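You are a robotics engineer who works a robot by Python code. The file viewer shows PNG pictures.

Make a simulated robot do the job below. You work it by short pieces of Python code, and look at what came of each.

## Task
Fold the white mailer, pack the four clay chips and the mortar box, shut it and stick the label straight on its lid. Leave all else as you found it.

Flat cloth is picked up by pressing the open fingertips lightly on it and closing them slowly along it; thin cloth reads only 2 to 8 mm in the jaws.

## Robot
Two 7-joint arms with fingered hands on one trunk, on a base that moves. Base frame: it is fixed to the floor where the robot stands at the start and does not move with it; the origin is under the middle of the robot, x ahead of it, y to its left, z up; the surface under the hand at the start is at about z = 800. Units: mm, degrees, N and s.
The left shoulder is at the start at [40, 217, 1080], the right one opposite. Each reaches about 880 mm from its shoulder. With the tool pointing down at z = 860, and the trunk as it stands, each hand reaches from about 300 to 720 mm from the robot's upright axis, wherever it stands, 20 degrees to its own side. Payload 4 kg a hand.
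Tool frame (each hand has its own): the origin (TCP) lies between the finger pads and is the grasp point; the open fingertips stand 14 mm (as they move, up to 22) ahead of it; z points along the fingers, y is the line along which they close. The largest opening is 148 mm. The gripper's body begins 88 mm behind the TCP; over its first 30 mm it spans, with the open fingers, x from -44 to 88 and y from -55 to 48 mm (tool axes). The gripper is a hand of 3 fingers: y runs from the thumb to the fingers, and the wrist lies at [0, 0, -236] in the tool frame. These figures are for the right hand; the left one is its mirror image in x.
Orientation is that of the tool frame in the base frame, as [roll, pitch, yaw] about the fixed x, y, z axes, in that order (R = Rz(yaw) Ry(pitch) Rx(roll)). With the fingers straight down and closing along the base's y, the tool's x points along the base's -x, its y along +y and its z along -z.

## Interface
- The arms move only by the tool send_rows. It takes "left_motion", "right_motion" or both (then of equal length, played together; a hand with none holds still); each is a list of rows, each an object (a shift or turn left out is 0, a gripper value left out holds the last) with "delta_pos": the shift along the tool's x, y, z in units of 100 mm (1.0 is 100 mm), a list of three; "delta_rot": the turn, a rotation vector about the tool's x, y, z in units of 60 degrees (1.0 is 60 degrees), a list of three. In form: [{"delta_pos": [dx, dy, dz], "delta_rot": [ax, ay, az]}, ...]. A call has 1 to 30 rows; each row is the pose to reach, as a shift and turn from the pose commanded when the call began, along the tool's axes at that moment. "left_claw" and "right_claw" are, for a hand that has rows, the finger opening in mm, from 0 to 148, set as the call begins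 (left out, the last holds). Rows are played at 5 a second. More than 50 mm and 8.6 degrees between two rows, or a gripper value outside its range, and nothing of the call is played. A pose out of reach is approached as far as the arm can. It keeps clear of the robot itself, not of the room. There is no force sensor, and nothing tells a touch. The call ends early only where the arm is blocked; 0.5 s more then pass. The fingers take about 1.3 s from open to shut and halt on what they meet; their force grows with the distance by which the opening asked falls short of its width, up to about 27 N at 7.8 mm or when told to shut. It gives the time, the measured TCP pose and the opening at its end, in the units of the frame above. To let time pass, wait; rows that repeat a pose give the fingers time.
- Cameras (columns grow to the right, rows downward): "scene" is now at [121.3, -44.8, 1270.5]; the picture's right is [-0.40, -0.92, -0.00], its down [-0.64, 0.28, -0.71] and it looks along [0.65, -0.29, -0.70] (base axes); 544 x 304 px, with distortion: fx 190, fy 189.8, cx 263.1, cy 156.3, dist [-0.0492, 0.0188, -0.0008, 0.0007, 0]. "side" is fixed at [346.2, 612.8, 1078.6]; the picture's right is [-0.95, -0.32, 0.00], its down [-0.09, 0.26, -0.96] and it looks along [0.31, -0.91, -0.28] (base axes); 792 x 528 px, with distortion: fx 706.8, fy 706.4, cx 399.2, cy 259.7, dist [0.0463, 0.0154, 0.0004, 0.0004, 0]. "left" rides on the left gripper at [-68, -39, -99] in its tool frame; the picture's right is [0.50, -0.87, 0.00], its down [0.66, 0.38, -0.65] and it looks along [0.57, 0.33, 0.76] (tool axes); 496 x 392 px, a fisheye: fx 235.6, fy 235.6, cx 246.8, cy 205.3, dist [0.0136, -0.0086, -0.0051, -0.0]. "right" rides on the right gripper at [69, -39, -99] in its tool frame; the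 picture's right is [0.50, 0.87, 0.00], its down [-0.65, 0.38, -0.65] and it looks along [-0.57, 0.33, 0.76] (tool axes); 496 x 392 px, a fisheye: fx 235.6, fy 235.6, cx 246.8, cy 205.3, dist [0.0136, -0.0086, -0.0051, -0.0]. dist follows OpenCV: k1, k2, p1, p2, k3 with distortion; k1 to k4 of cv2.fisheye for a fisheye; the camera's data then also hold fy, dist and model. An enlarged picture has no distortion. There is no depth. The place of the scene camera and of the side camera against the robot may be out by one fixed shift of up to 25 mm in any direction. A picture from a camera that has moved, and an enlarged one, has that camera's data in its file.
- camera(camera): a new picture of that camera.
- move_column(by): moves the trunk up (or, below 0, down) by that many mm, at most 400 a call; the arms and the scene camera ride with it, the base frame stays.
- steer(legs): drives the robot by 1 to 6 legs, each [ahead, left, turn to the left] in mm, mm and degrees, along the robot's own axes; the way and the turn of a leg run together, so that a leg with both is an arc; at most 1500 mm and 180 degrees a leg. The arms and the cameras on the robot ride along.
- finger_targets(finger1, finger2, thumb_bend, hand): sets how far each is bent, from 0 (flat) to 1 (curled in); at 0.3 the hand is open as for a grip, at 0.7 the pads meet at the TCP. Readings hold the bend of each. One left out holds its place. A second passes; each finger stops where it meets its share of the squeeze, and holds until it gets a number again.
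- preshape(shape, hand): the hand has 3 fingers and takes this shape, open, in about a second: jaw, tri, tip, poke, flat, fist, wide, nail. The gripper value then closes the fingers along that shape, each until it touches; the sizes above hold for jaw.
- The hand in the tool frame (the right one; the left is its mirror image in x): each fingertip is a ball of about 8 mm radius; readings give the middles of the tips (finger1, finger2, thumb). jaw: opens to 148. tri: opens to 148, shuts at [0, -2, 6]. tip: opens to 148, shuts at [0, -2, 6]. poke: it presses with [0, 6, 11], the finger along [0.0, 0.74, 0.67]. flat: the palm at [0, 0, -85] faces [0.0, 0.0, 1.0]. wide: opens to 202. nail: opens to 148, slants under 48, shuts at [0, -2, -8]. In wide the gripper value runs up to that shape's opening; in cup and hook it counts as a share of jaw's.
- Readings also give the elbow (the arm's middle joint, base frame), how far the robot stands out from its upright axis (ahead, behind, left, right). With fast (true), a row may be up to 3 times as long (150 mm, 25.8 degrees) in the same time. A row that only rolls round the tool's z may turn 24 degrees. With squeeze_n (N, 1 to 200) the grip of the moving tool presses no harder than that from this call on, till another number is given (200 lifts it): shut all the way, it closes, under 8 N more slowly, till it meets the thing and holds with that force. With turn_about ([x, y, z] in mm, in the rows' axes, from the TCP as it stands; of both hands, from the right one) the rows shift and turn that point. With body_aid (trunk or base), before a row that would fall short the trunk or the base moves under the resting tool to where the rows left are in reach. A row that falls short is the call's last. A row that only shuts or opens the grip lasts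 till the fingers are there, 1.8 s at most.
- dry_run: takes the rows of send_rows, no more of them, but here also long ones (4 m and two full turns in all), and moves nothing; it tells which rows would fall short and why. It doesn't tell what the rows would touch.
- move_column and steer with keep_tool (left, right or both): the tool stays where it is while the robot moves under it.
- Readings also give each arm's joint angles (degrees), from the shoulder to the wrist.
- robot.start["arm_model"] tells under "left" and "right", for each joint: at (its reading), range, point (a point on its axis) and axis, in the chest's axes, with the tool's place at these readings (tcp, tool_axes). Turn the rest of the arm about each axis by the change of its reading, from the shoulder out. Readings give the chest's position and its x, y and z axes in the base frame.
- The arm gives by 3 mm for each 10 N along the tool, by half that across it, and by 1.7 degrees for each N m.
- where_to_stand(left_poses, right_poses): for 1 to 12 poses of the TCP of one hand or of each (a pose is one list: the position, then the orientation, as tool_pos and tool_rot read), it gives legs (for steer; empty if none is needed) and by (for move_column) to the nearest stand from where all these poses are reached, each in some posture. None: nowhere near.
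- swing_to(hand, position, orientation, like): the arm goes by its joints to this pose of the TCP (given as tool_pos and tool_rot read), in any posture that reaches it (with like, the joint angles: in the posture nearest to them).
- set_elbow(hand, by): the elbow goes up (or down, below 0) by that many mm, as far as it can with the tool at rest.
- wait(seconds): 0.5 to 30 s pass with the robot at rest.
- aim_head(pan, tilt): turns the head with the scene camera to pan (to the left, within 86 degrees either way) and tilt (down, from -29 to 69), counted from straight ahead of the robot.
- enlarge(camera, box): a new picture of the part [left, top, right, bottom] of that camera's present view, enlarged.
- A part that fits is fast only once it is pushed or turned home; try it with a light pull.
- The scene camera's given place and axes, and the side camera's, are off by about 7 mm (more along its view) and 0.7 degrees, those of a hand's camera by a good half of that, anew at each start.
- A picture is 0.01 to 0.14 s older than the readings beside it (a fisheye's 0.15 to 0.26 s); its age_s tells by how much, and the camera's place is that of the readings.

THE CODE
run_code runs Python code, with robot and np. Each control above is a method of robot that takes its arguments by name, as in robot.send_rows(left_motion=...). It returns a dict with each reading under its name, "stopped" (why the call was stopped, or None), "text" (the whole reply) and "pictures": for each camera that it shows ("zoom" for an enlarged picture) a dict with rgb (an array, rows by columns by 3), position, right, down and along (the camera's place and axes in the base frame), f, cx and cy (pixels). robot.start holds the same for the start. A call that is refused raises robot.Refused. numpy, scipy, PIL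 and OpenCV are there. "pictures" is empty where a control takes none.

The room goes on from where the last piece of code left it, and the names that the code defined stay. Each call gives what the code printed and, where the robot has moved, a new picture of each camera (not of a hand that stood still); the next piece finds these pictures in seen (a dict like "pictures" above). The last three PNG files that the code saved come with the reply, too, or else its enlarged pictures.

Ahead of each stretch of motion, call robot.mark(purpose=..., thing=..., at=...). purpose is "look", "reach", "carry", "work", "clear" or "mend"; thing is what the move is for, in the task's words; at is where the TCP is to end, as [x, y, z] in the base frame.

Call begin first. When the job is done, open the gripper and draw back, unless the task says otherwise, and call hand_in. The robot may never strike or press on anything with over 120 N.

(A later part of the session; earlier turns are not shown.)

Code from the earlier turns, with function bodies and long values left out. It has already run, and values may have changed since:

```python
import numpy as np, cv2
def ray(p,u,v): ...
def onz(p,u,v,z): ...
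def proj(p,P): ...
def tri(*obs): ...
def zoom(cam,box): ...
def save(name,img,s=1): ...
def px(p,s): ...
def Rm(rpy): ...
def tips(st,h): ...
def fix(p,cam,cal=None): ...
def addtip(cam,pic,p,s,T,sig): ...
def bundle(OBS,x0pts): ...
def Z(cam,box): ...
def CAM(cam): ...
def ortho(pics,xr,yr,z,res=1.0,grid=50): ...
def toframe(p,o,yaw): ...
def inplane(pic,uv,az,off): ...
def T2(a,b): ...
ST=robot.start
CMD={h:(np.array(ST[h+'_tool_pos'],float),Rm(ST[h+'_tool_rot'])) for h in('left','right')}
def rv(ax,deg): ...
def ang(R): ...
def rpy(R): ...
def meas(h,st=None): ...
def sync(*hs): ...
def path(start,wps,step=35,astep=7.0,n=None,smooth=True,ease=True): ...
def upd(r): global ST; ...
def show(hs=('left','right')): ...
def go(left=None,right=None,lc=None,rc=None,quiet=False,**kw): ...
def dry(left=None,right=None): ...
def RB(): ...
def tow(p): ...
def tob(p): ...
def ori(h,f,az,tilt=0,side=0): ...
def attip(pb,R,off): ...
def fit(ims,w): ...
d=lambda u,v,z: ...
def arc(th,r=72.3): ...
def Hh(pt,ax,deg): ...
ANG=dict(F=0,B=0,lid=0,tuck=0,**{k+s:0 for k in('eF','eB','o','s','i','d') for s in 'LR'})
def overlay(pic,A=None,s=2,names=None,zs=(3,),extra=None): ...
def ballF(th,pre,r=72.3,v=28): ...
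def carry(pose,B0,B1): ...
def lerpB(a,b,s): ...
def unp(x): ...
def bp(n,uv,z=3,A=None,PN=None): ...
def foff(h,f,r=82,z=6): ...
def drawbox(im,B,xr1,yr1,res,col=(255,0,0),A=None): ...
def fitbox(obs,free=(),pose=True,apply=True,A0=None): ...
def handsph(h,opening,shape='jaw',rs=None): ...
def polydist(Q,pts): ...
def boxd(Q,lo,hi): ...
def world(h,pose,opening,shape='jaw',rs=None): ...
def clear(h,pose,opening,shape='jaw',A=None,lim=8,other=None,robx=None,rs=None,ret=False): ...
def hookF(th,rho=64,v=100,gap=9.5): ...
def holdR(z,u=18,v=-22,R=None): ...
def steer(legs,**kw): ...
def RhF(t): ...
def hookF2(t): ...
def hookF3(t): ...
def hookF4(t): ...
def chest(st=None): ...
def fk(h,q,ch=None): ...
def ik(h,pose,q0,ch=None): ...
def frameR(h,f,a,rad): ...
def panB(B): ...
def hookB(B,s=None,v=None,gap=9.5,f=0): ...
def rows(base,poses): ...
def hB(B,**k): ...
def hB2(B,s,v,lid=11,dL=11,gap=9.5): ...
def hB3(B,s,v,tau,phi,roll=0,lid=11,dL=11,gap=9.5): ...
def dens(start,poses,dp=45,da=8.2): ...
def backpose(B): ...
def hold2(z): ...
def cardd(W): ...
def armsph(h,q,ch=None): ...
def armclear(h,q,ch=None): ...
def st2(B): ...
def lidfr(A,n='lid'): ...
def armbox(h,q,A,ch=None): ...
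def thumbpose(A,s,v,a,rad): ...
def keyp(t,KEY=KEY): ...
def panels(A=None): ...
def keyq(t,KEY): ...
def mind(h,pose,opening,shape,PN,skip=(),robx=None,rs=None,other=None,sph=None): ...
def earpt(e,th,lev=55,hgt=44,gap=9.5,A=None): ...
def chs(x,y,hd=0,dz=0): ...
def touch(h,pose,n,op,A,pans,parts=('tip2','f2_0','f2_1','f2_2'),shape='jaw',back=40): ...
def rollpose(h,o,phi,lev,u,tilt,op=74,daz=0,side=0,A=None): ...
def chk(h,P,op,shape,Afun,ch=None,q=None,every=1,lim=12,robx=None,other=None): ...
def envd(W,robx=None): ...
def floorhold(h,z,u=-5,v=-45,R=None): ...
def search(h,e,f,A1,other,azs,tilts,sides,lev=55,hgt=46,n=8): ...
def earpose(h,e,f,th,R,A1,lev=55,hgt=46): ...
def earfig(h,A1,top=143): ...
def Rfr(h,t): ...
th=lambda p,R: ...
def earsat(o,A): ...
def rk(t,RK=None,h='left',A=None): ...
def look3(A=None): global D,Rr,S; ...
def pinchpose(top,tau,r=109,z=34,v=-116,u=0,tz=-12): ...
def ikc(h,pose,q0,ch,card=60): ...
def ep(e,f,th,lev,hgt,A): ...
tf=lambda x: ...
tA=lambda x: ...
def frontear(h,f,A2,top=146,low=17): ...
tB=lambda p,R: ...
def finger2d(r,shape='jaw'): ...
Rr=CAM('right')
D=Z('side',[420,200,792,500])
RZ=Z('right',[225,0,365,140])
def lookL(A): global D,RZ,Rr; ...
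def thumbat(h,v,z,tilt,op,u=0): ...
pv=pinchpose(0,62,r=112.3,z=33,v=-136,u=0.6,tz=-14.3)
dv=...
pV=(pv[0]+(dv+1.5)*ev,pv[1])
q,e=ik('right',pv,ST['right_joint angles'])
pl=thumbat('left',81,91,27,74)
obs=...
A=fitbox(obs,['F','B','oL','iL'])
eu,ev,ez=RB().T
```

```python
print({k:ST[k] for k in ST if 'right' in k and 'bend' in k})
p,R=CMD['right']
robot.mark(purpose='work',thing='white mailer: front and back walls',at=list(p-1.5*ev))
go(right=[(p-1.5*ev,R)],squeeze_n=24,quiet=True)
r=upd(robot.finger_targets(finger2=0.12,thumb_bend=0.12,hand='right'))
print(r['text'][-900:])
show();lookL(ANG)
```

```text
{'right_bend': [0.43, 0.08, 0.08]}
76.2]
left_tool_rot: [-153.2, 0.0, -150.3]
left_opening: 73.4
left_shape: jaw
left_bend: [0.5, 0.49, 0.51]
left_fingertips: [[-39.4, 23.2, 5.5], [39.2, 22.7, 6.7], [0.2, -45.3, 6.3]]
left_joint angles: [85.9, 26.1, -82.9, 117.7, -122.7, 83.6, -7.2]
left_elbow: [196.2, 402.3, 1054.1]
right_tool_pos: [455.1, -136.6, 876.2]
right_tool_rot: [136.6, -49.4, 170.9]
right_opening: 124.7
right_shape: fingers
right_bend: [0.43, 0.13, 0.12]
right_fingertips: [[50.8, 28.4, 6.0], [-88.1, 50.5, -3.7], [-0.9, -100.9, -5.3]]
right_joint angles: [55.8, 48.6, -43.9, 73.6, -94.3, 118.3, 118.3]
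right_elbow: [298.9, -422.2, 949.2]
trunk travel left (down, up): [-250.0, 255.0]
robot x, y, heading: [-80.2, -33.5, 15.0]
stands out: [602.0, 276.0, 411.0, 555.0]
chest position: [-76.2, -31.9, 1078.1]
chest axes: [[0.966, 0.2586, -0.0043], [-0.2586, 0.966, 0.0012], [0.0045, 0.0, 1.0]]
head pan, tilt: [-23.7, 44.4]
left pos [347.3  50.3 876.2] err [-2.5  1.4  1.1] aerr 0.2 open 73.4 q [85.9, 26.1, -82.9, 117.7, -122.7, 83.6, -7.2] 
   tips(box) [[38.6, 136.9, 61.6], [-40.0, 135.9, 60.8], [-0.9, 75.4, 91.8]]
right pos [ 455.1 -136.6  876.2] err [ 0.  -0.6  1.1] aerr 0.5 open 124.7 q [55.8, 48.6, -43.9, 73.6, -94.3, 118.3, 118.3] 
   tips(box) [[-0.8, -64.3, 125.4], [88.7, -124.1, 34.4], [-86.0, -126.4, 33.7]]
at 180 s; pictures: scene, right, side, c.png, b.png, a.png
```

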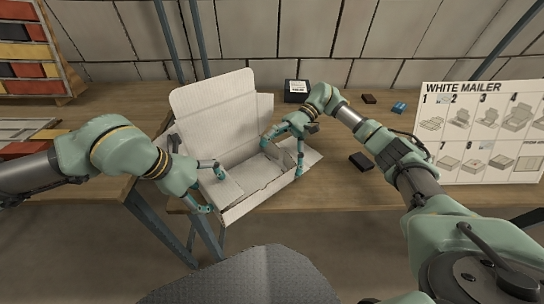

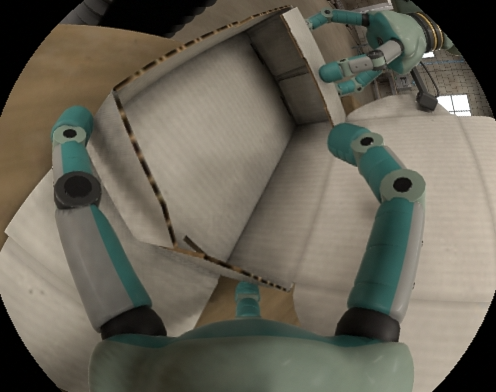

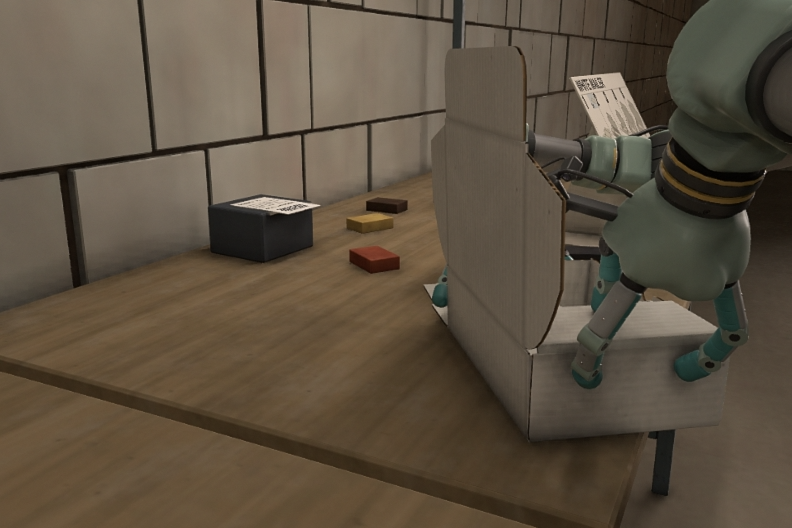

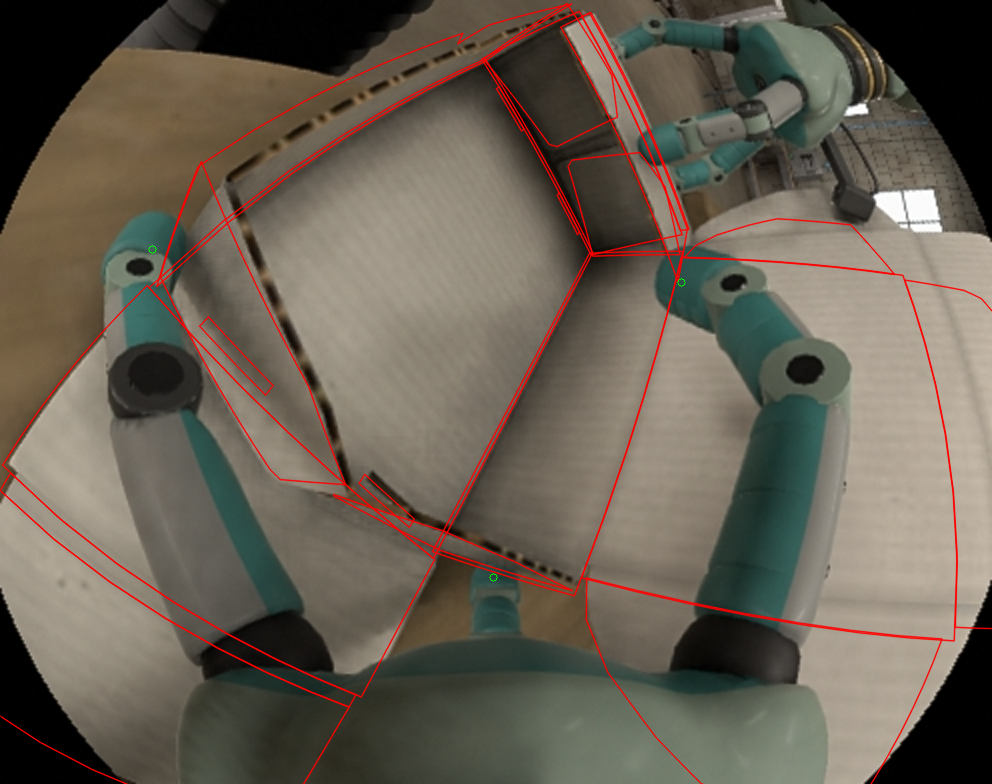

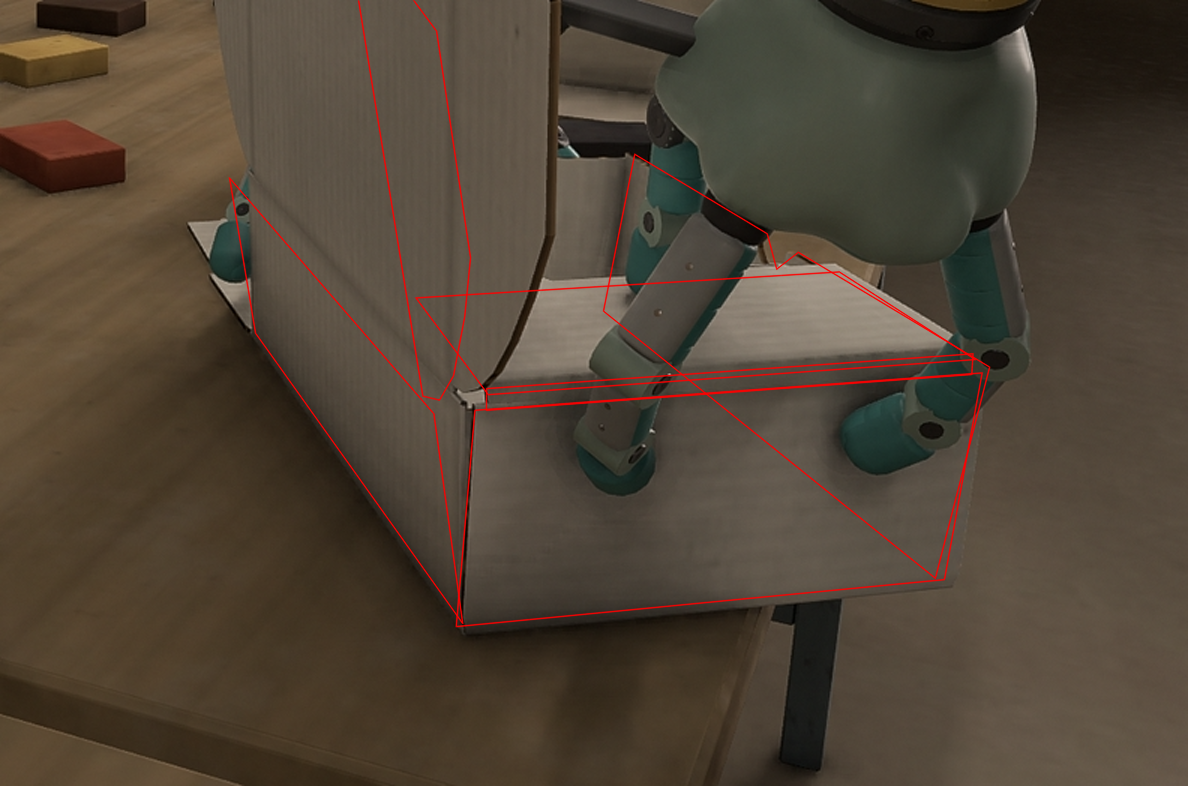

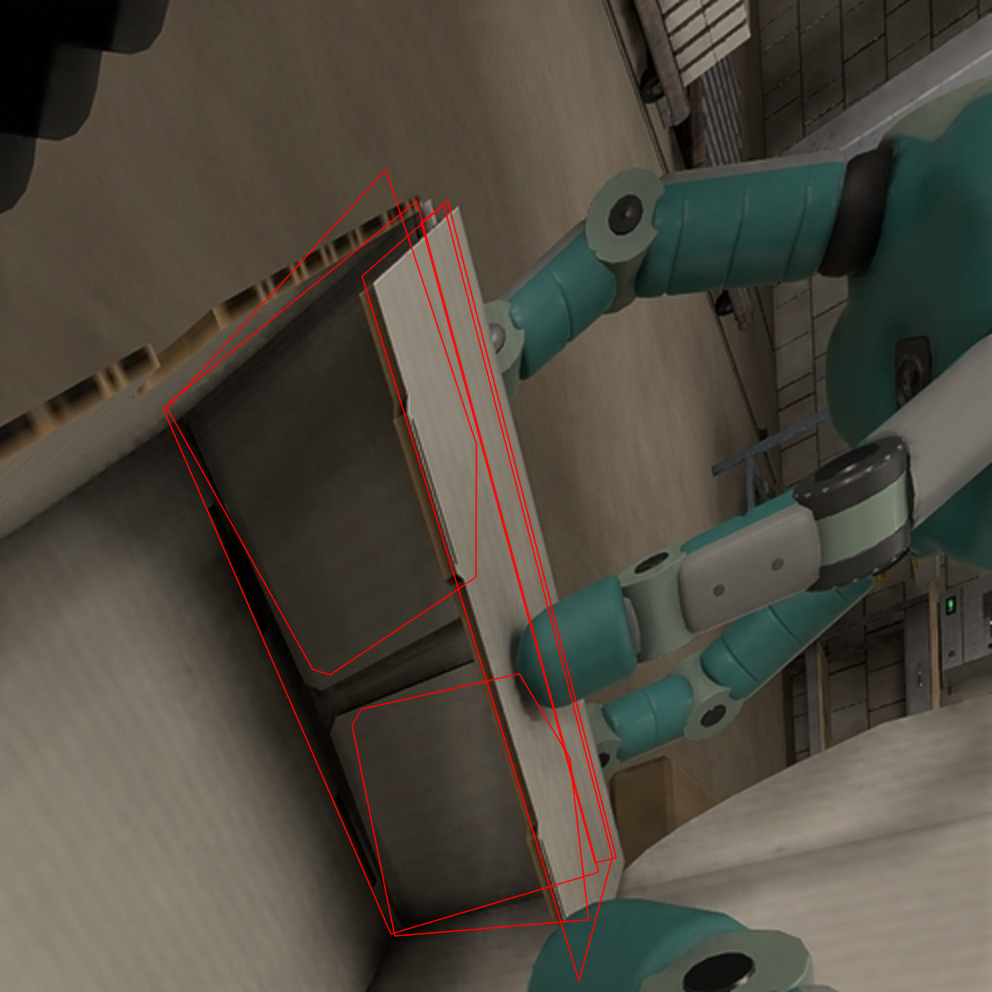

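```python
obs=[(D,1.5,(464,634),'base',(81,124.6),0),(D,1.5,(473,407),'oL',(82,197),3),(D,1.5,(459,402),'B',(152,122),3),(D,1.5,(189,222),'iR',(75.5,-274.3),3),
(D,1.5,(951,586),'base',(-81,124.6),0),
(Rr,2,(226,181),'F',(-153.3,-122),3),(Rr,2,(577,583),'B',(152,-122),3),(Rr,2,(392,497),'base',(43,-118),3),
(RZ,2,(418,201),'F',(-153.3,122),3),(RZ,2,(430,203),'oL',(-82,197),3),(RZ,2,(236,570),'base',(-43,118),3),(RZ,2,(372,285),'iL',(-75.5,274.3),3)]
A=fitbox(obs,['F','B','oL','iL'])
eu,ev,ez=RB().T
show()
print(tob(tips(ST,'left')))
for n in ['oL','sL','iL','eFL','eBL','dL','lid','tuck']: print(n,panels()[n][1])
```

```text
fit [405.7 -49.5] yaw 29.46 {'F': np.float64(87.3), 'B': np.float64(85.4), 'oL': np.float64(87.3), 'iL': np.float64(79.7)} res mm [1.7 2.  3.3 1.2 2.5 1.1 2.2 0.3 1.4 2.8 0.7 2. ]
left pos [347.3  50.3 876.2] err [-2.5  1.4  1.1] aerr 0.2 open 73.4 q [85.9, 26.1, -82.9, 117.7, -122.7, 83.6, -7.2] 
   tips(box) [[37.5, 134.0, 61.6], [-41.1, 132.7, 60.8], [-1.8, 72.3, 91.8]]
right pos [ 455.1 -136.6  876.2] err [ 0.  -0.6  1.1] aerr 0.5 open 124.7 q [55.8, 48.6, -43.9, 73.6, -94.3, 118.3, 118.3] 
   tips(box) [[-1.3, -67.3, 125.4], [88.4, -126.9, 34.4], [-86.3, -129.7, 33.7]]
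[[ 37.5 134.   61.6]
 [-41.1 132.7  60.8]
 [ -1.8  72.3  91.8]]
oL [[-82.  124.6]
 [-82.  197. ]
 [ 82.  197. ]
 [ 82.  124.6]]
sL [[-78.5 197. ]
 [-78.5 203.5]
 [ 78.5 203.5]
 [ 78.5 197. ]]
iL [[-78.5 203.5]
 [-75.5 274.3]
 [ 75.5 274.3]
 [ 78.5 203.5]]
eFL [[ -84.   121.3]
 [ -84.   194. ]
 [ -88.   198. ]
 [-136.   198. ]
 [-148.   173. ]
 [-151.7  121.3]]
eBL [[ 84.  121.3]
 [ 84.  194. ]
 [ 88.  198. ]
 [135.  198. ]
 [147.  173. ]
 [150.  121.3]]
dL [[154.  113.5]
 [160.  130. ]
 [175.  147. ]
 [200.  165. ]
 [221.  177. ]
 [281.  177. ]
 [303.  113.5]]
lid [[ 152.  -114. ]
 [ 152.   114. ]
 [ 309.5  114. ]
 [ 309.5 -114. ]]
tuck [[ 309.5 -108.5]
 [ 309.5  108.5]
 [ 358.   108.5]
 [ 371.5  103. ]
 [ 377.    90. ]
 [ 377.   -90. ]
 [ 371.5 -103. ]
 [ 358.  -108.5]]
at 180 s; pictures: none, as the robot has not moved
```

```python
ANG['B']=87
def tv(v,z,tau,u=-1.5): return thumbat('left',v,z,tau,74,u)
print('cmd thumb',tob(CMD['left'][0]+CMD['left'][1]@foff('left',2,45)))
oth=world('right',CMD['right'],186,'jaw')
for z,tau in [(91,27),(79,23),(65,18),(52,13),(46,12)]:
    v=133.5-67.5*np.cos(np.radians(tau));ps=tv(v,z,tau)
    q,e=ik('left',ps,ST['left_joint angles'],chest())
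    print(z,tau,round(v,1),tob(ps[0]+ps[1]@foff('left',0,45)).round(),q.round(),round(e,1),clear('left',ps,74,lim=25,other=oth[:2]),armbox('left',q,ANG,chest()),armclear('left',q,chest()))
```

```text
cmd thumb [-0.2 70.4 91. ]
91 27 73.4 [ 37. 134.  60.] [  86.   26.  -83.  117. -123.   83.   -8.] 0.0 lid:cam=5.1 tuck:cam=23.7 eFL:tip1=0.6 eFL:f1_2=4.2 eBL:tip0=0.5 eBL:f0_2=4.1 oL:tip1=-3.9 oL:tip0=-3.9 sL:f0_2=2.2 sL:f1_2=2.2 iL:tip2=-2 iL:f2_2=4.4 dL:cam=-0.6 dL:f0_1=24.5 (78, 'dL') {'card': 641, 'other': 154, 'table': 235}
79 23 71.4 [ 37. 134.  53.] [  87.   23.  -85.  115. -122.   86.   -9.] 0.0 lid:cam=-0.5 eFL:tip1=0.7 eFL:f1_2=3.9 eBL:tip0=0.5 eBL:f0_2=3.8 oL:tip1=-3.5 oL:tip0=-3.5 sL:f1_2=6.3 sL:f0_2=6.3 iL:f2_2=-7.6 iL:tip2=-5 dL:cam=-1.2 dL:f0_1=24.4 (73, 'dL') {'card': 626, 'other': 153, 'table': 232}
65 18 69.3 [ 37. 134.  44.] [  89.   20.  -88.  112. -122.   89.  -10.] 0.0 lid:cam=-2 eFL:tip1=0.7 eFL:f1_2=3.4 eBL:tip0=0.6 eBL:f0_2=3.3 oL:tip0=-3.1 oL:tip1=-3.1 sL:f0_2=9.6 sL:f1_2=9.6 iL:f2_2=-7.2 iL:f2_1=1.2 dL:cam=-0.5 dL:f0_1=24.1 (67, 'dL') {'card': 606, 'other': 152, 'table': 227}
52 13 67.7 [ 37. 134.  37.] [  90.   17.  -91.  108. -121.   92.  -11.] 0.0 lid:cam=-2.7 eFL:tip1=0.7 eFL:f1_2=2.9 eBL:tip0=0.6 eBL:f0_2=2.8 oL:tip1=-2.8 oL:tip0=-2.8 sL:f0_1=10 sL:f1_1=10 iL:f2_1=-8.6 iL:f2_2=-0.3 dL:cam=6.5 dL:f0_1=24.1 (59, 'tuck') {'card': 587, 'other': 152, 'table': 223}
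46 12 67.5 [ 37. 134.  32.] [  90.   16.  -91.  108. -121.   92.  -11.] 0.0 table:tip0=24 base:tip0=22 base:tip1=22 lid:cam=-3.1 eFL:tip1=0.7 eFL:f1_2=2.8 eBL:tip0=0.6 eBL:f0_2=2.7 oL:tip0=-2.6 oL:tip1=-2.6 sL:f1_1=10.8 sL:f0_1=10.8 iL:f2_1=-10.2 iL:f2_2=5.7 dL:cam=8.2 dL:f0_1=25 (57, 'tuck') {'card': 582, 'other': 149, 'table': 218}
at 180 s; pictures: none, as the robot has not moved
```

```python
def tvz(z,tau,u=-11,vf=131): return thumbat('left',vf-67.5*np.cos(np.radians(tau)),z,tau,74,u)
W=[tvz(86,26,-6),tvz(77,23)]
P=path(CMD['left'],W,step=6,astep=2)
print(len(P),clear('left',W[-1],74,lim=10))
robot.mark(purpose='work',thing='white mailer: left inner wall',at=list(W[-1][0]))
go(left=P);show(['right'])
lookL({**ANG,'sL':20,'iL':88})
```

```text
4 lid:cam=8.2 eFL:tip1=-1.5 eFL:f1_2=1.7 eBL:tip0=-2.3 eBL:f0_2=0.9 oL:tip0=-5.9 oL:tip1=-5.9 sL:f0_2=5.9 sL:f1_2=5.9 iL:f2_2=-9.8 iL:tip2=-2.8 dL:cam=8.1
t 181.6
left pos [339.7  45.1 866.7] err [-1.1  1.9  2.6] aerr 0.2 open 74.1 q [87.2, 23.5, -85.1, 117.3, -123.3, 86.3, -6.1] 
   tips(box) [[28.5, 133.0, 53.0], [-49.3, 132.5, 54.3], [-11.1, 70.6, 79.3]]
right pos [ 455.1 -136.9  876.1] err [ 0.  -0.9  1. ] aerr 0.4 open 125.3 q [56.0, 48.6, -44.1, 73.5, -94.4, 118.5, 118.1] 
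   tips(box) [[-1.3, -67.7, 125.4], [87.4, -127.5, 34.1], [-87.1, -129.4, 34.7]]
at 182 s; pictures: scene, left, side, c.png, b.png, a.png
```

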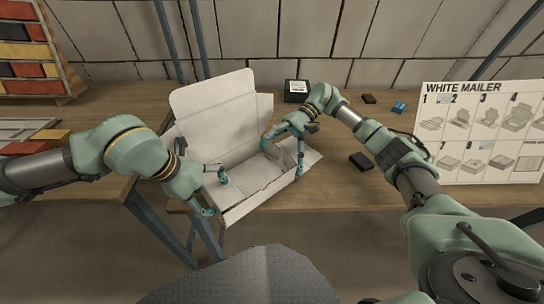

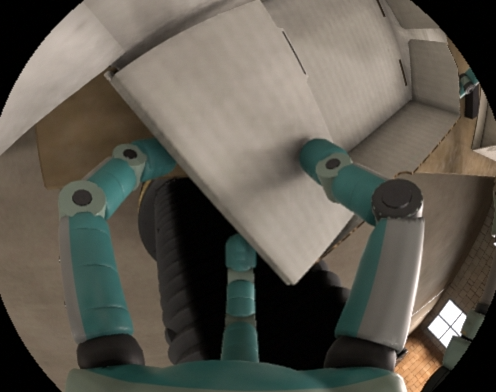

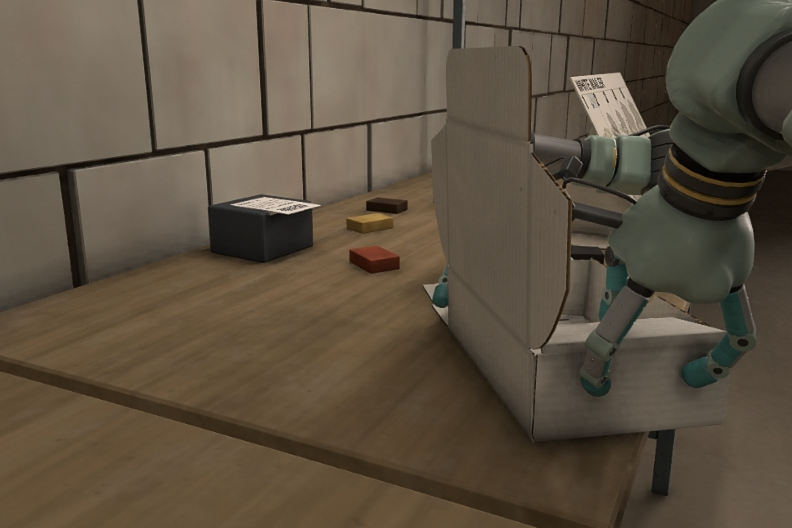

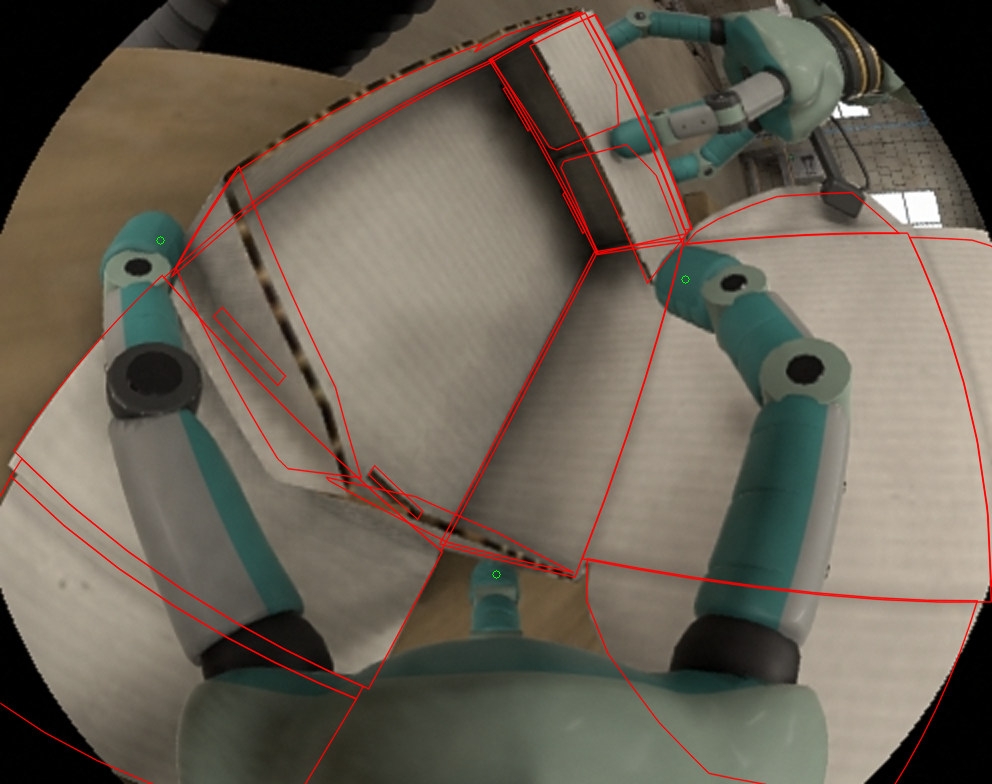

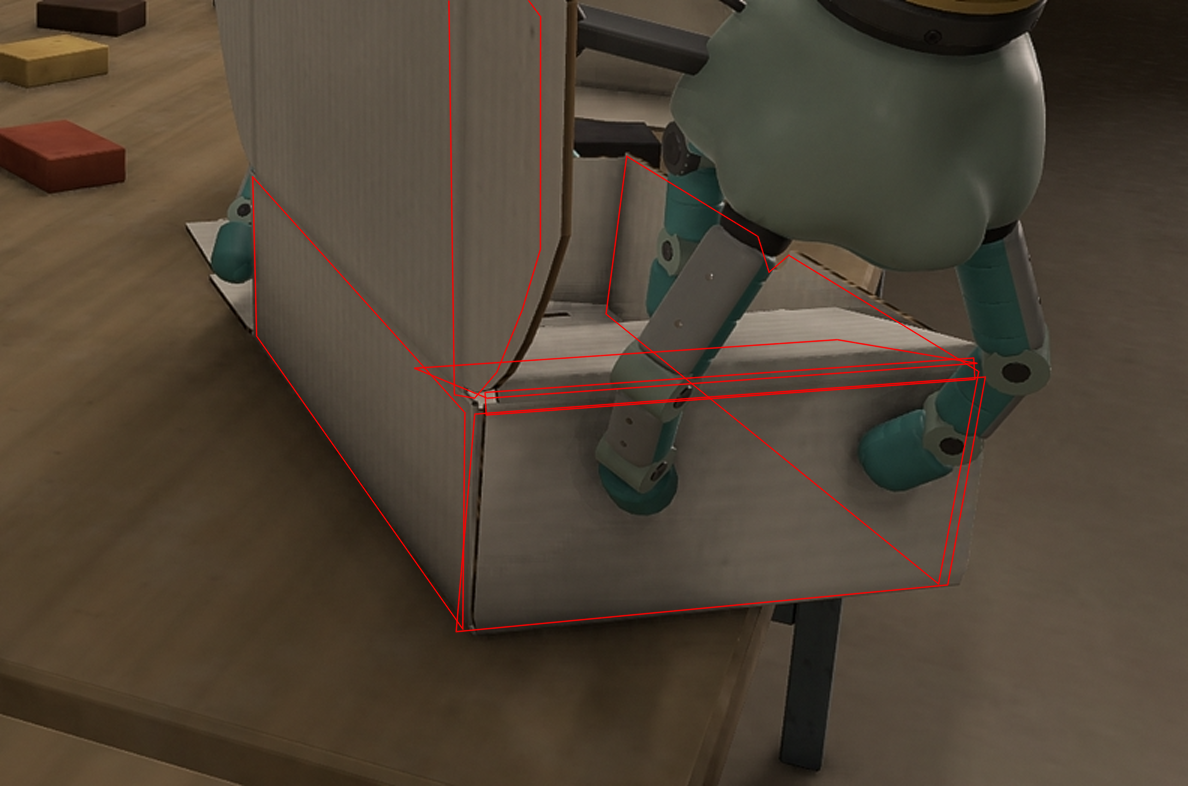

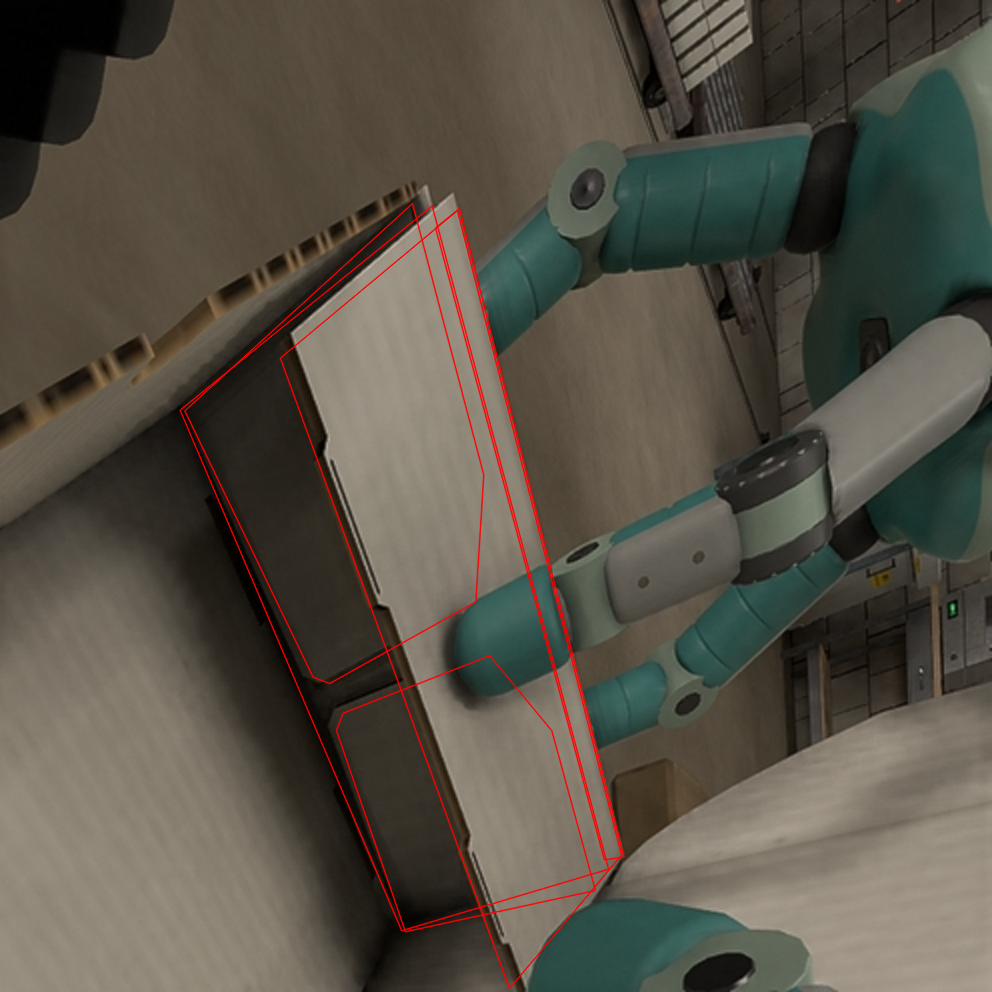

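```python
W=[tvz(60,16,-11)]
P=path(CMD['left'],W,step=7,astep=2.5)
print(len(P),clear('left',W[-1],74,lim=10))
robot.mark(purpose='work',thing='white mailer: left inner wall',at=list(W[-1][0]))
go(left=P);show(['right'])
lookL({**ANG,'sL':20,'iL':103})
```

```text
4 lid:cam=7.2 eFL:tip1=-1.5 eFL:f1_2=1 eBL:tip0=-2.3 eBL:f0_2=0.3 oL:tip1=-5.5 oL:tip0=-5.5 sL:f0_1=7.2 sL:f1_1=7.2 iL:f2_2=-8.5 iL:f2_1=-4.2
t 183.0
left pos [340.7  43.3 855.1] err [-0.9  1.5  2.5] aerr 0.1 open 73.9 q [89.7, 19.1, -88.6, 113.0, -122.0, 90.6, -7.8] 
   tips(box) [[27.9, 133.2, 43.6], [-50.8, 133.2, 43.5], [-10.5, 67.2, 62.6]]
right pos [ 455.1 -137.   876.1] err [ 0. -1.  1.] aerr 0.4 open 125.3 q [56.0, 48.6, -44.1, 73.5, -94.4, 118.5, 118.2] 
   tips(box) [[-1.4, -67.7, 125.4], [87.4, -127.6, 34.1], [-87.2, -129.5, 34.7]]
at 183 s; pictures: scene, left, side, c.png, b.png, a.png
```

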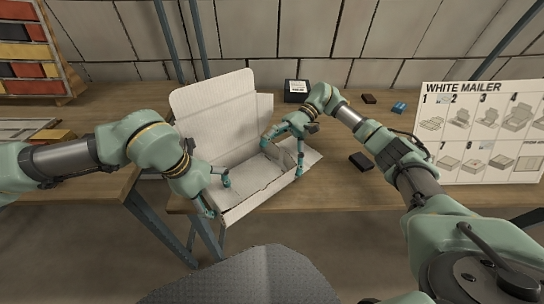

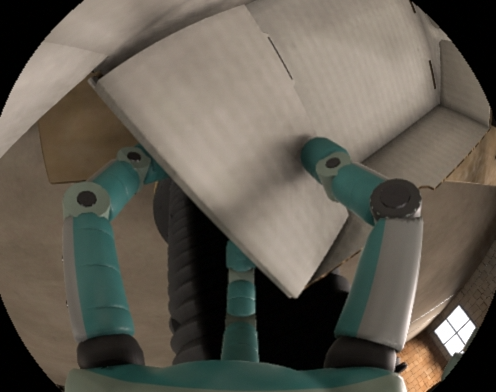

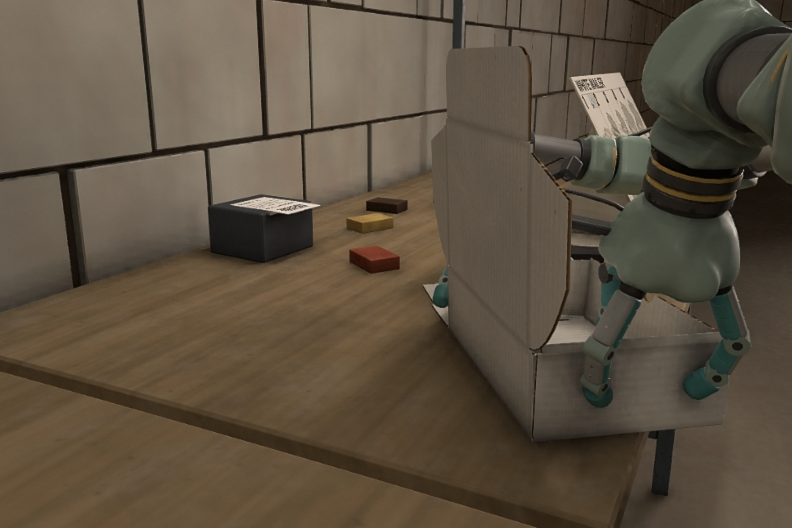

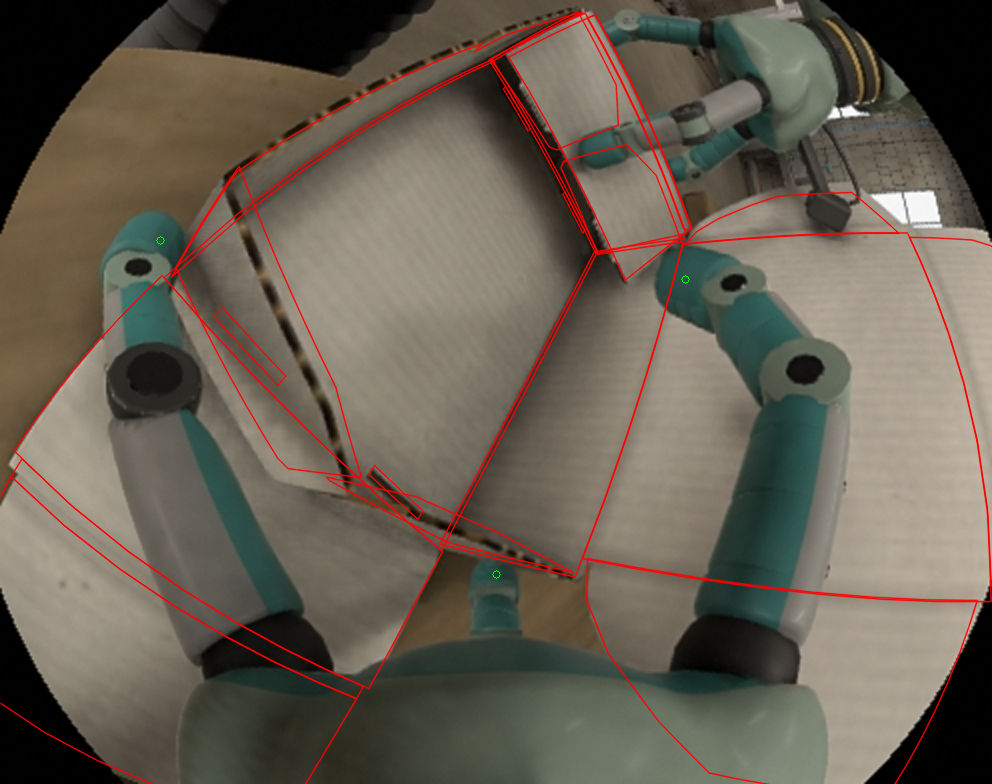

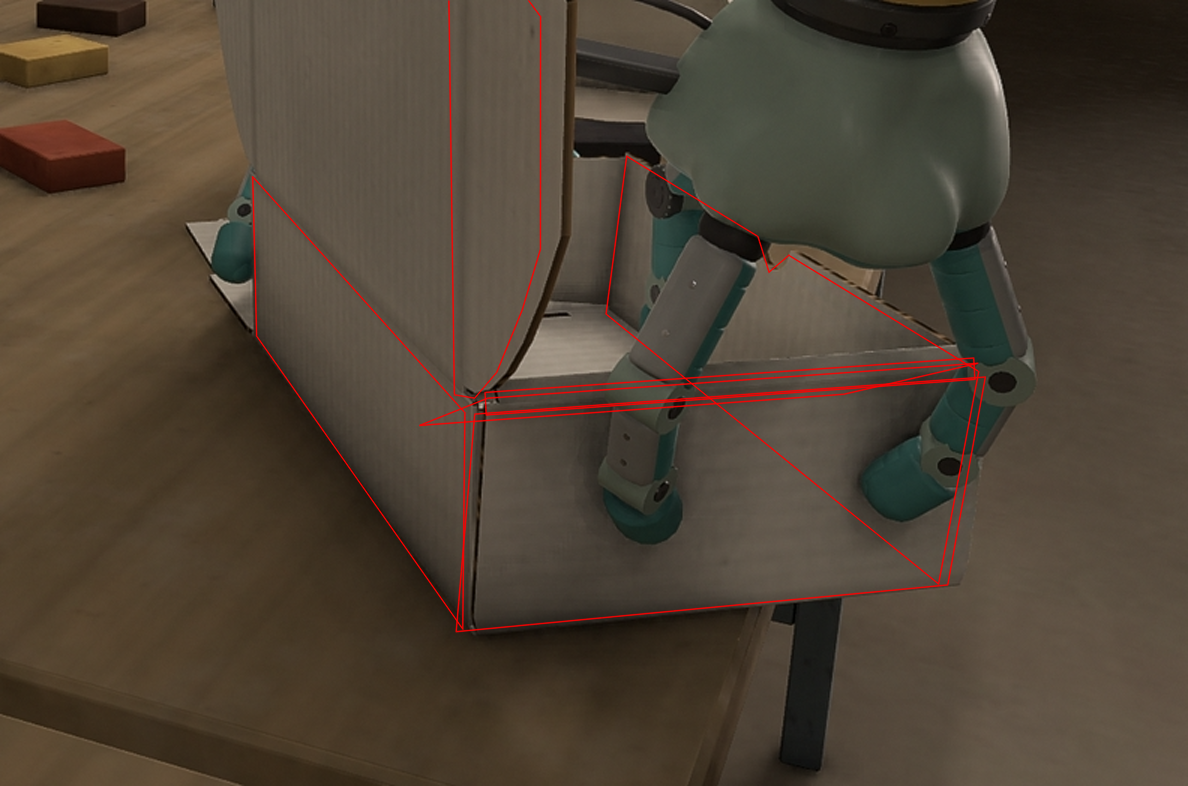

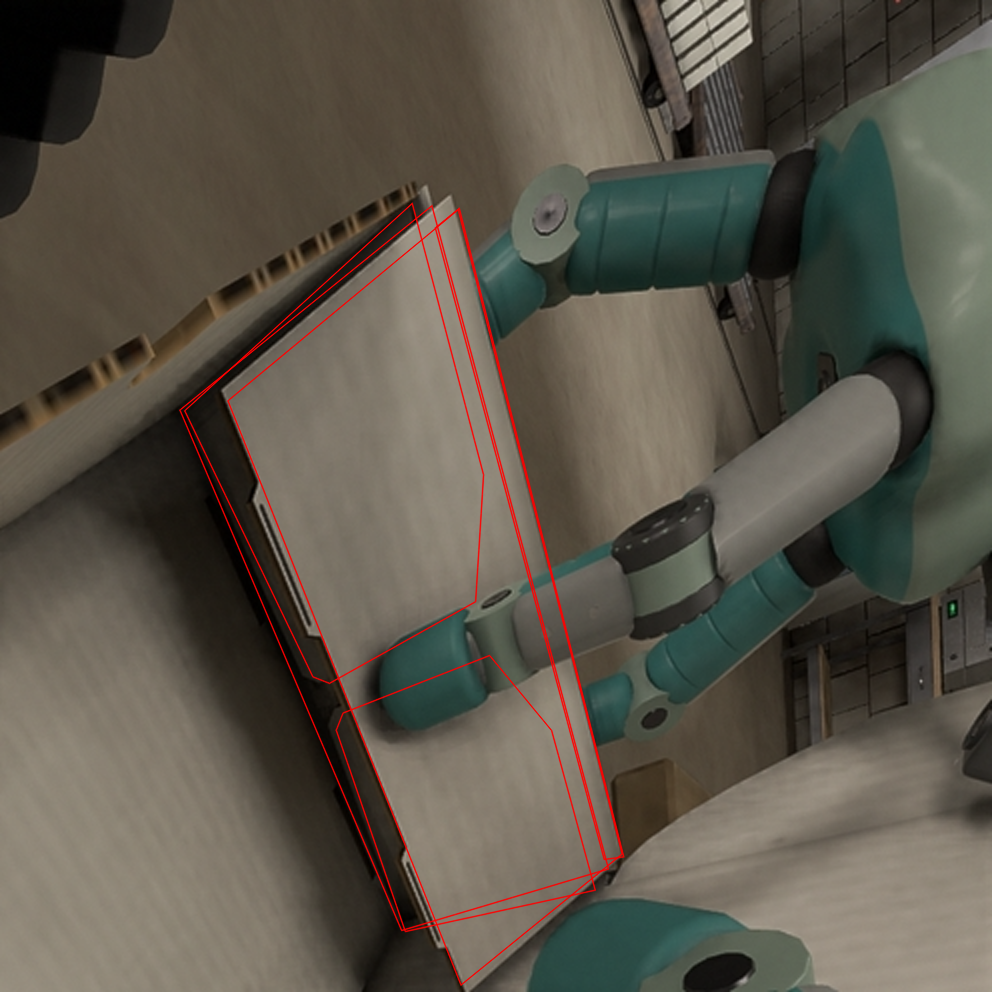

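```python
robot.mark(purpose='work',thing='white mailer: left inner wall',at=list(CMD['left'][0]))
r=upd(robot.finger_targets(thumb_bend=0.8,hand='left'))
print(ST['left_bend'],ST['left_fingertips']);show()
lookL({**ANG,'sL':60,'iL':120})
L=CAM('left');save('b.png',L,2)
```

```text
[0.5, 0.5, 0.59] [[-38.5, 22.7, 5.1], [39.7, 22.2, 5.0], [-0.2, -34.4, 9.3]]
left pos [341.   42.4 854.3] err [-0.6  0.6  1.7] aerr 0.1 open 53.9 q [89.6, 19.0, -88.7, 112.9, -122.1, 90.6, -7.8] 
   tips(box) [[27.3, 132.3, 43.9], [-50.9, 131.8, 44.2], [-11.0, 76.2, 55.6]]
right pos [ 453.8 -135.9  875.2] err [-1.3  0.1  0.1] aerr 0.5 open 125.4 q [55.9, 48.5, -44.1, 73.4, -94.3, 118.6, 118.2] 
   tips(box) [[-2.0, -66.3, 124.6], [89.0, -127.2, 34.7], [-87.7, -128.4, 34.1]]
at 184 s; pictures: scene, left, side, c.png, a.png, b.png
```

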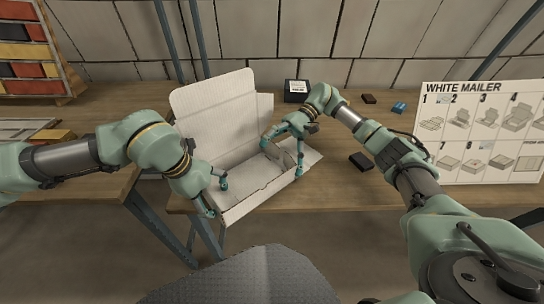

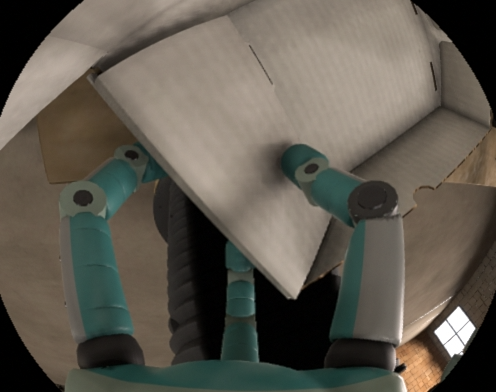

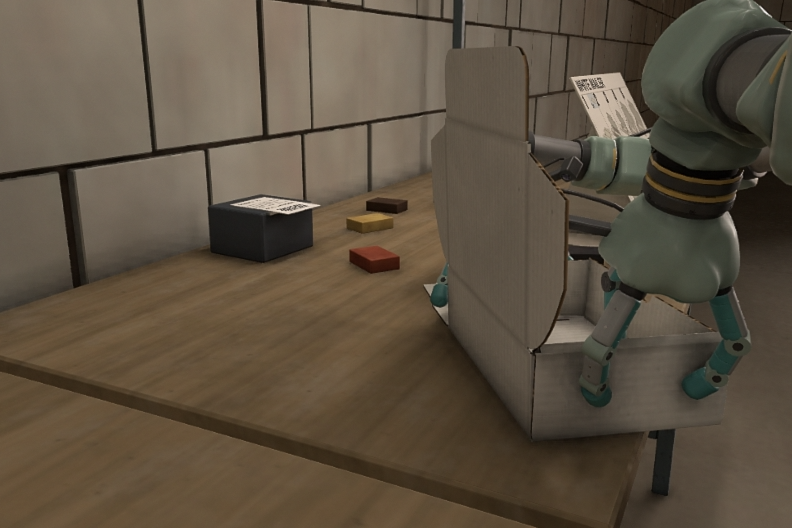

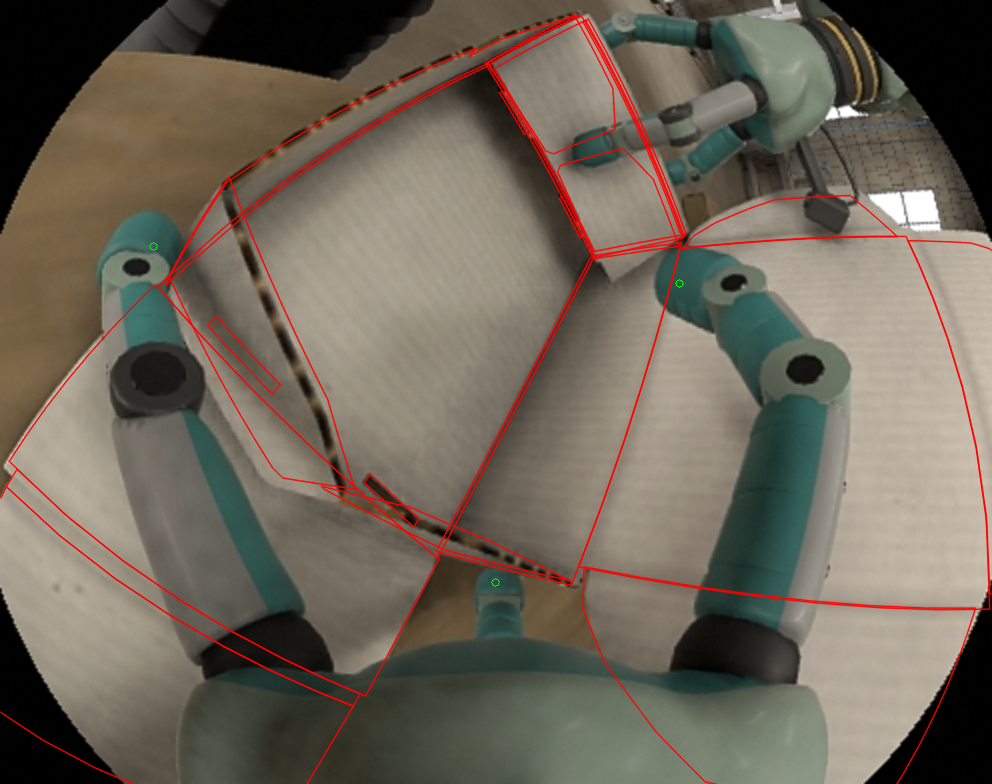

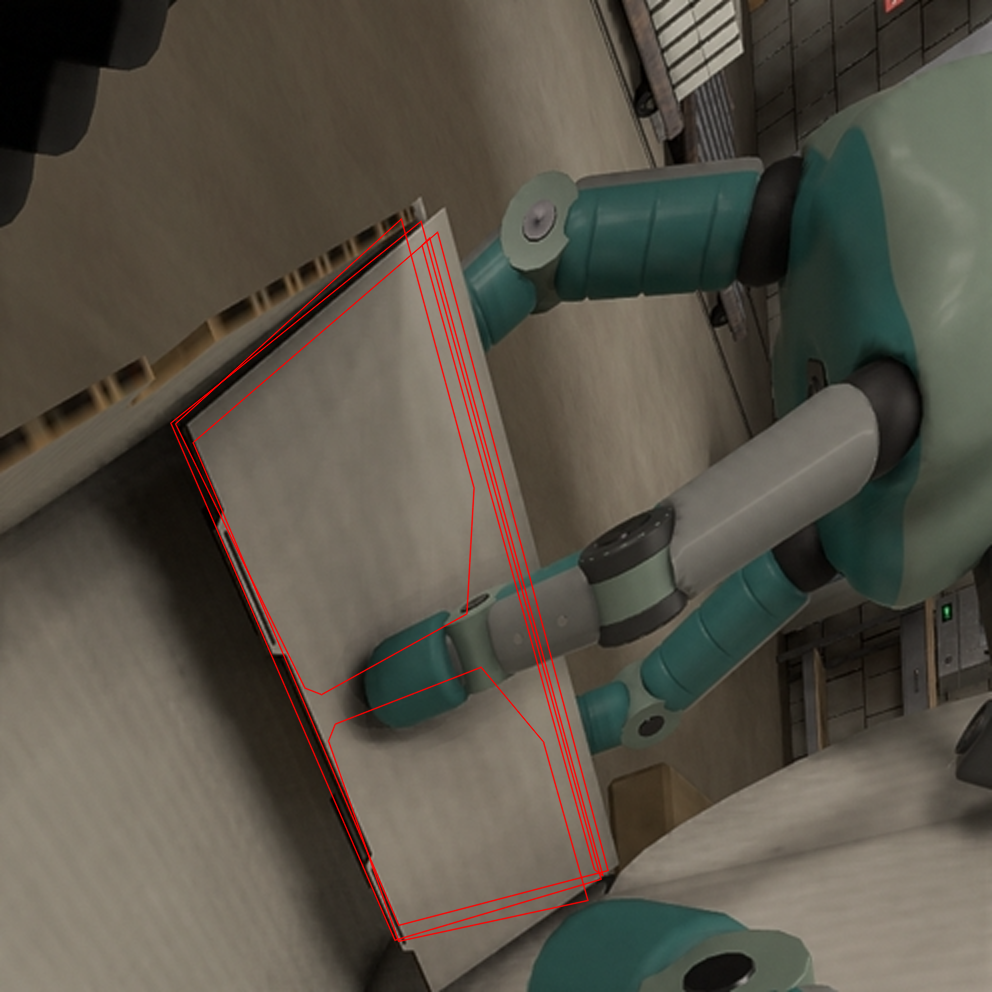

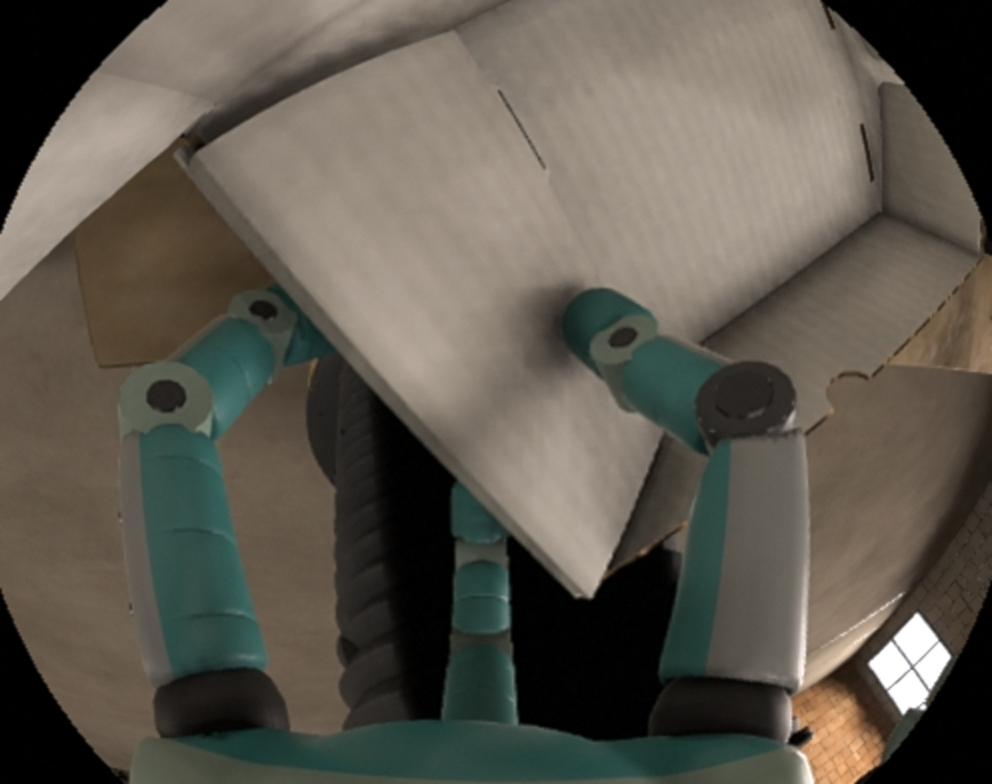

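```python
r=robot.camera(camera='side');print({k:r[k] for k in r if 'bend' in k or 'fingertips' in k or k=='t'})
print(list(r.keys()))
D=Z('side',[500,300,600,400]);save('a.png',D)
D2=Z('side',[660,290,760,390]);save('b.png',D2)
LZ=Z('left',[60,30,160,130]);save('c.png',LZ)
```

```text
{}
['stopped', 'text', 'taken', 'pictures']
at 184 s; pictures: a.png, b.png, c.png
```

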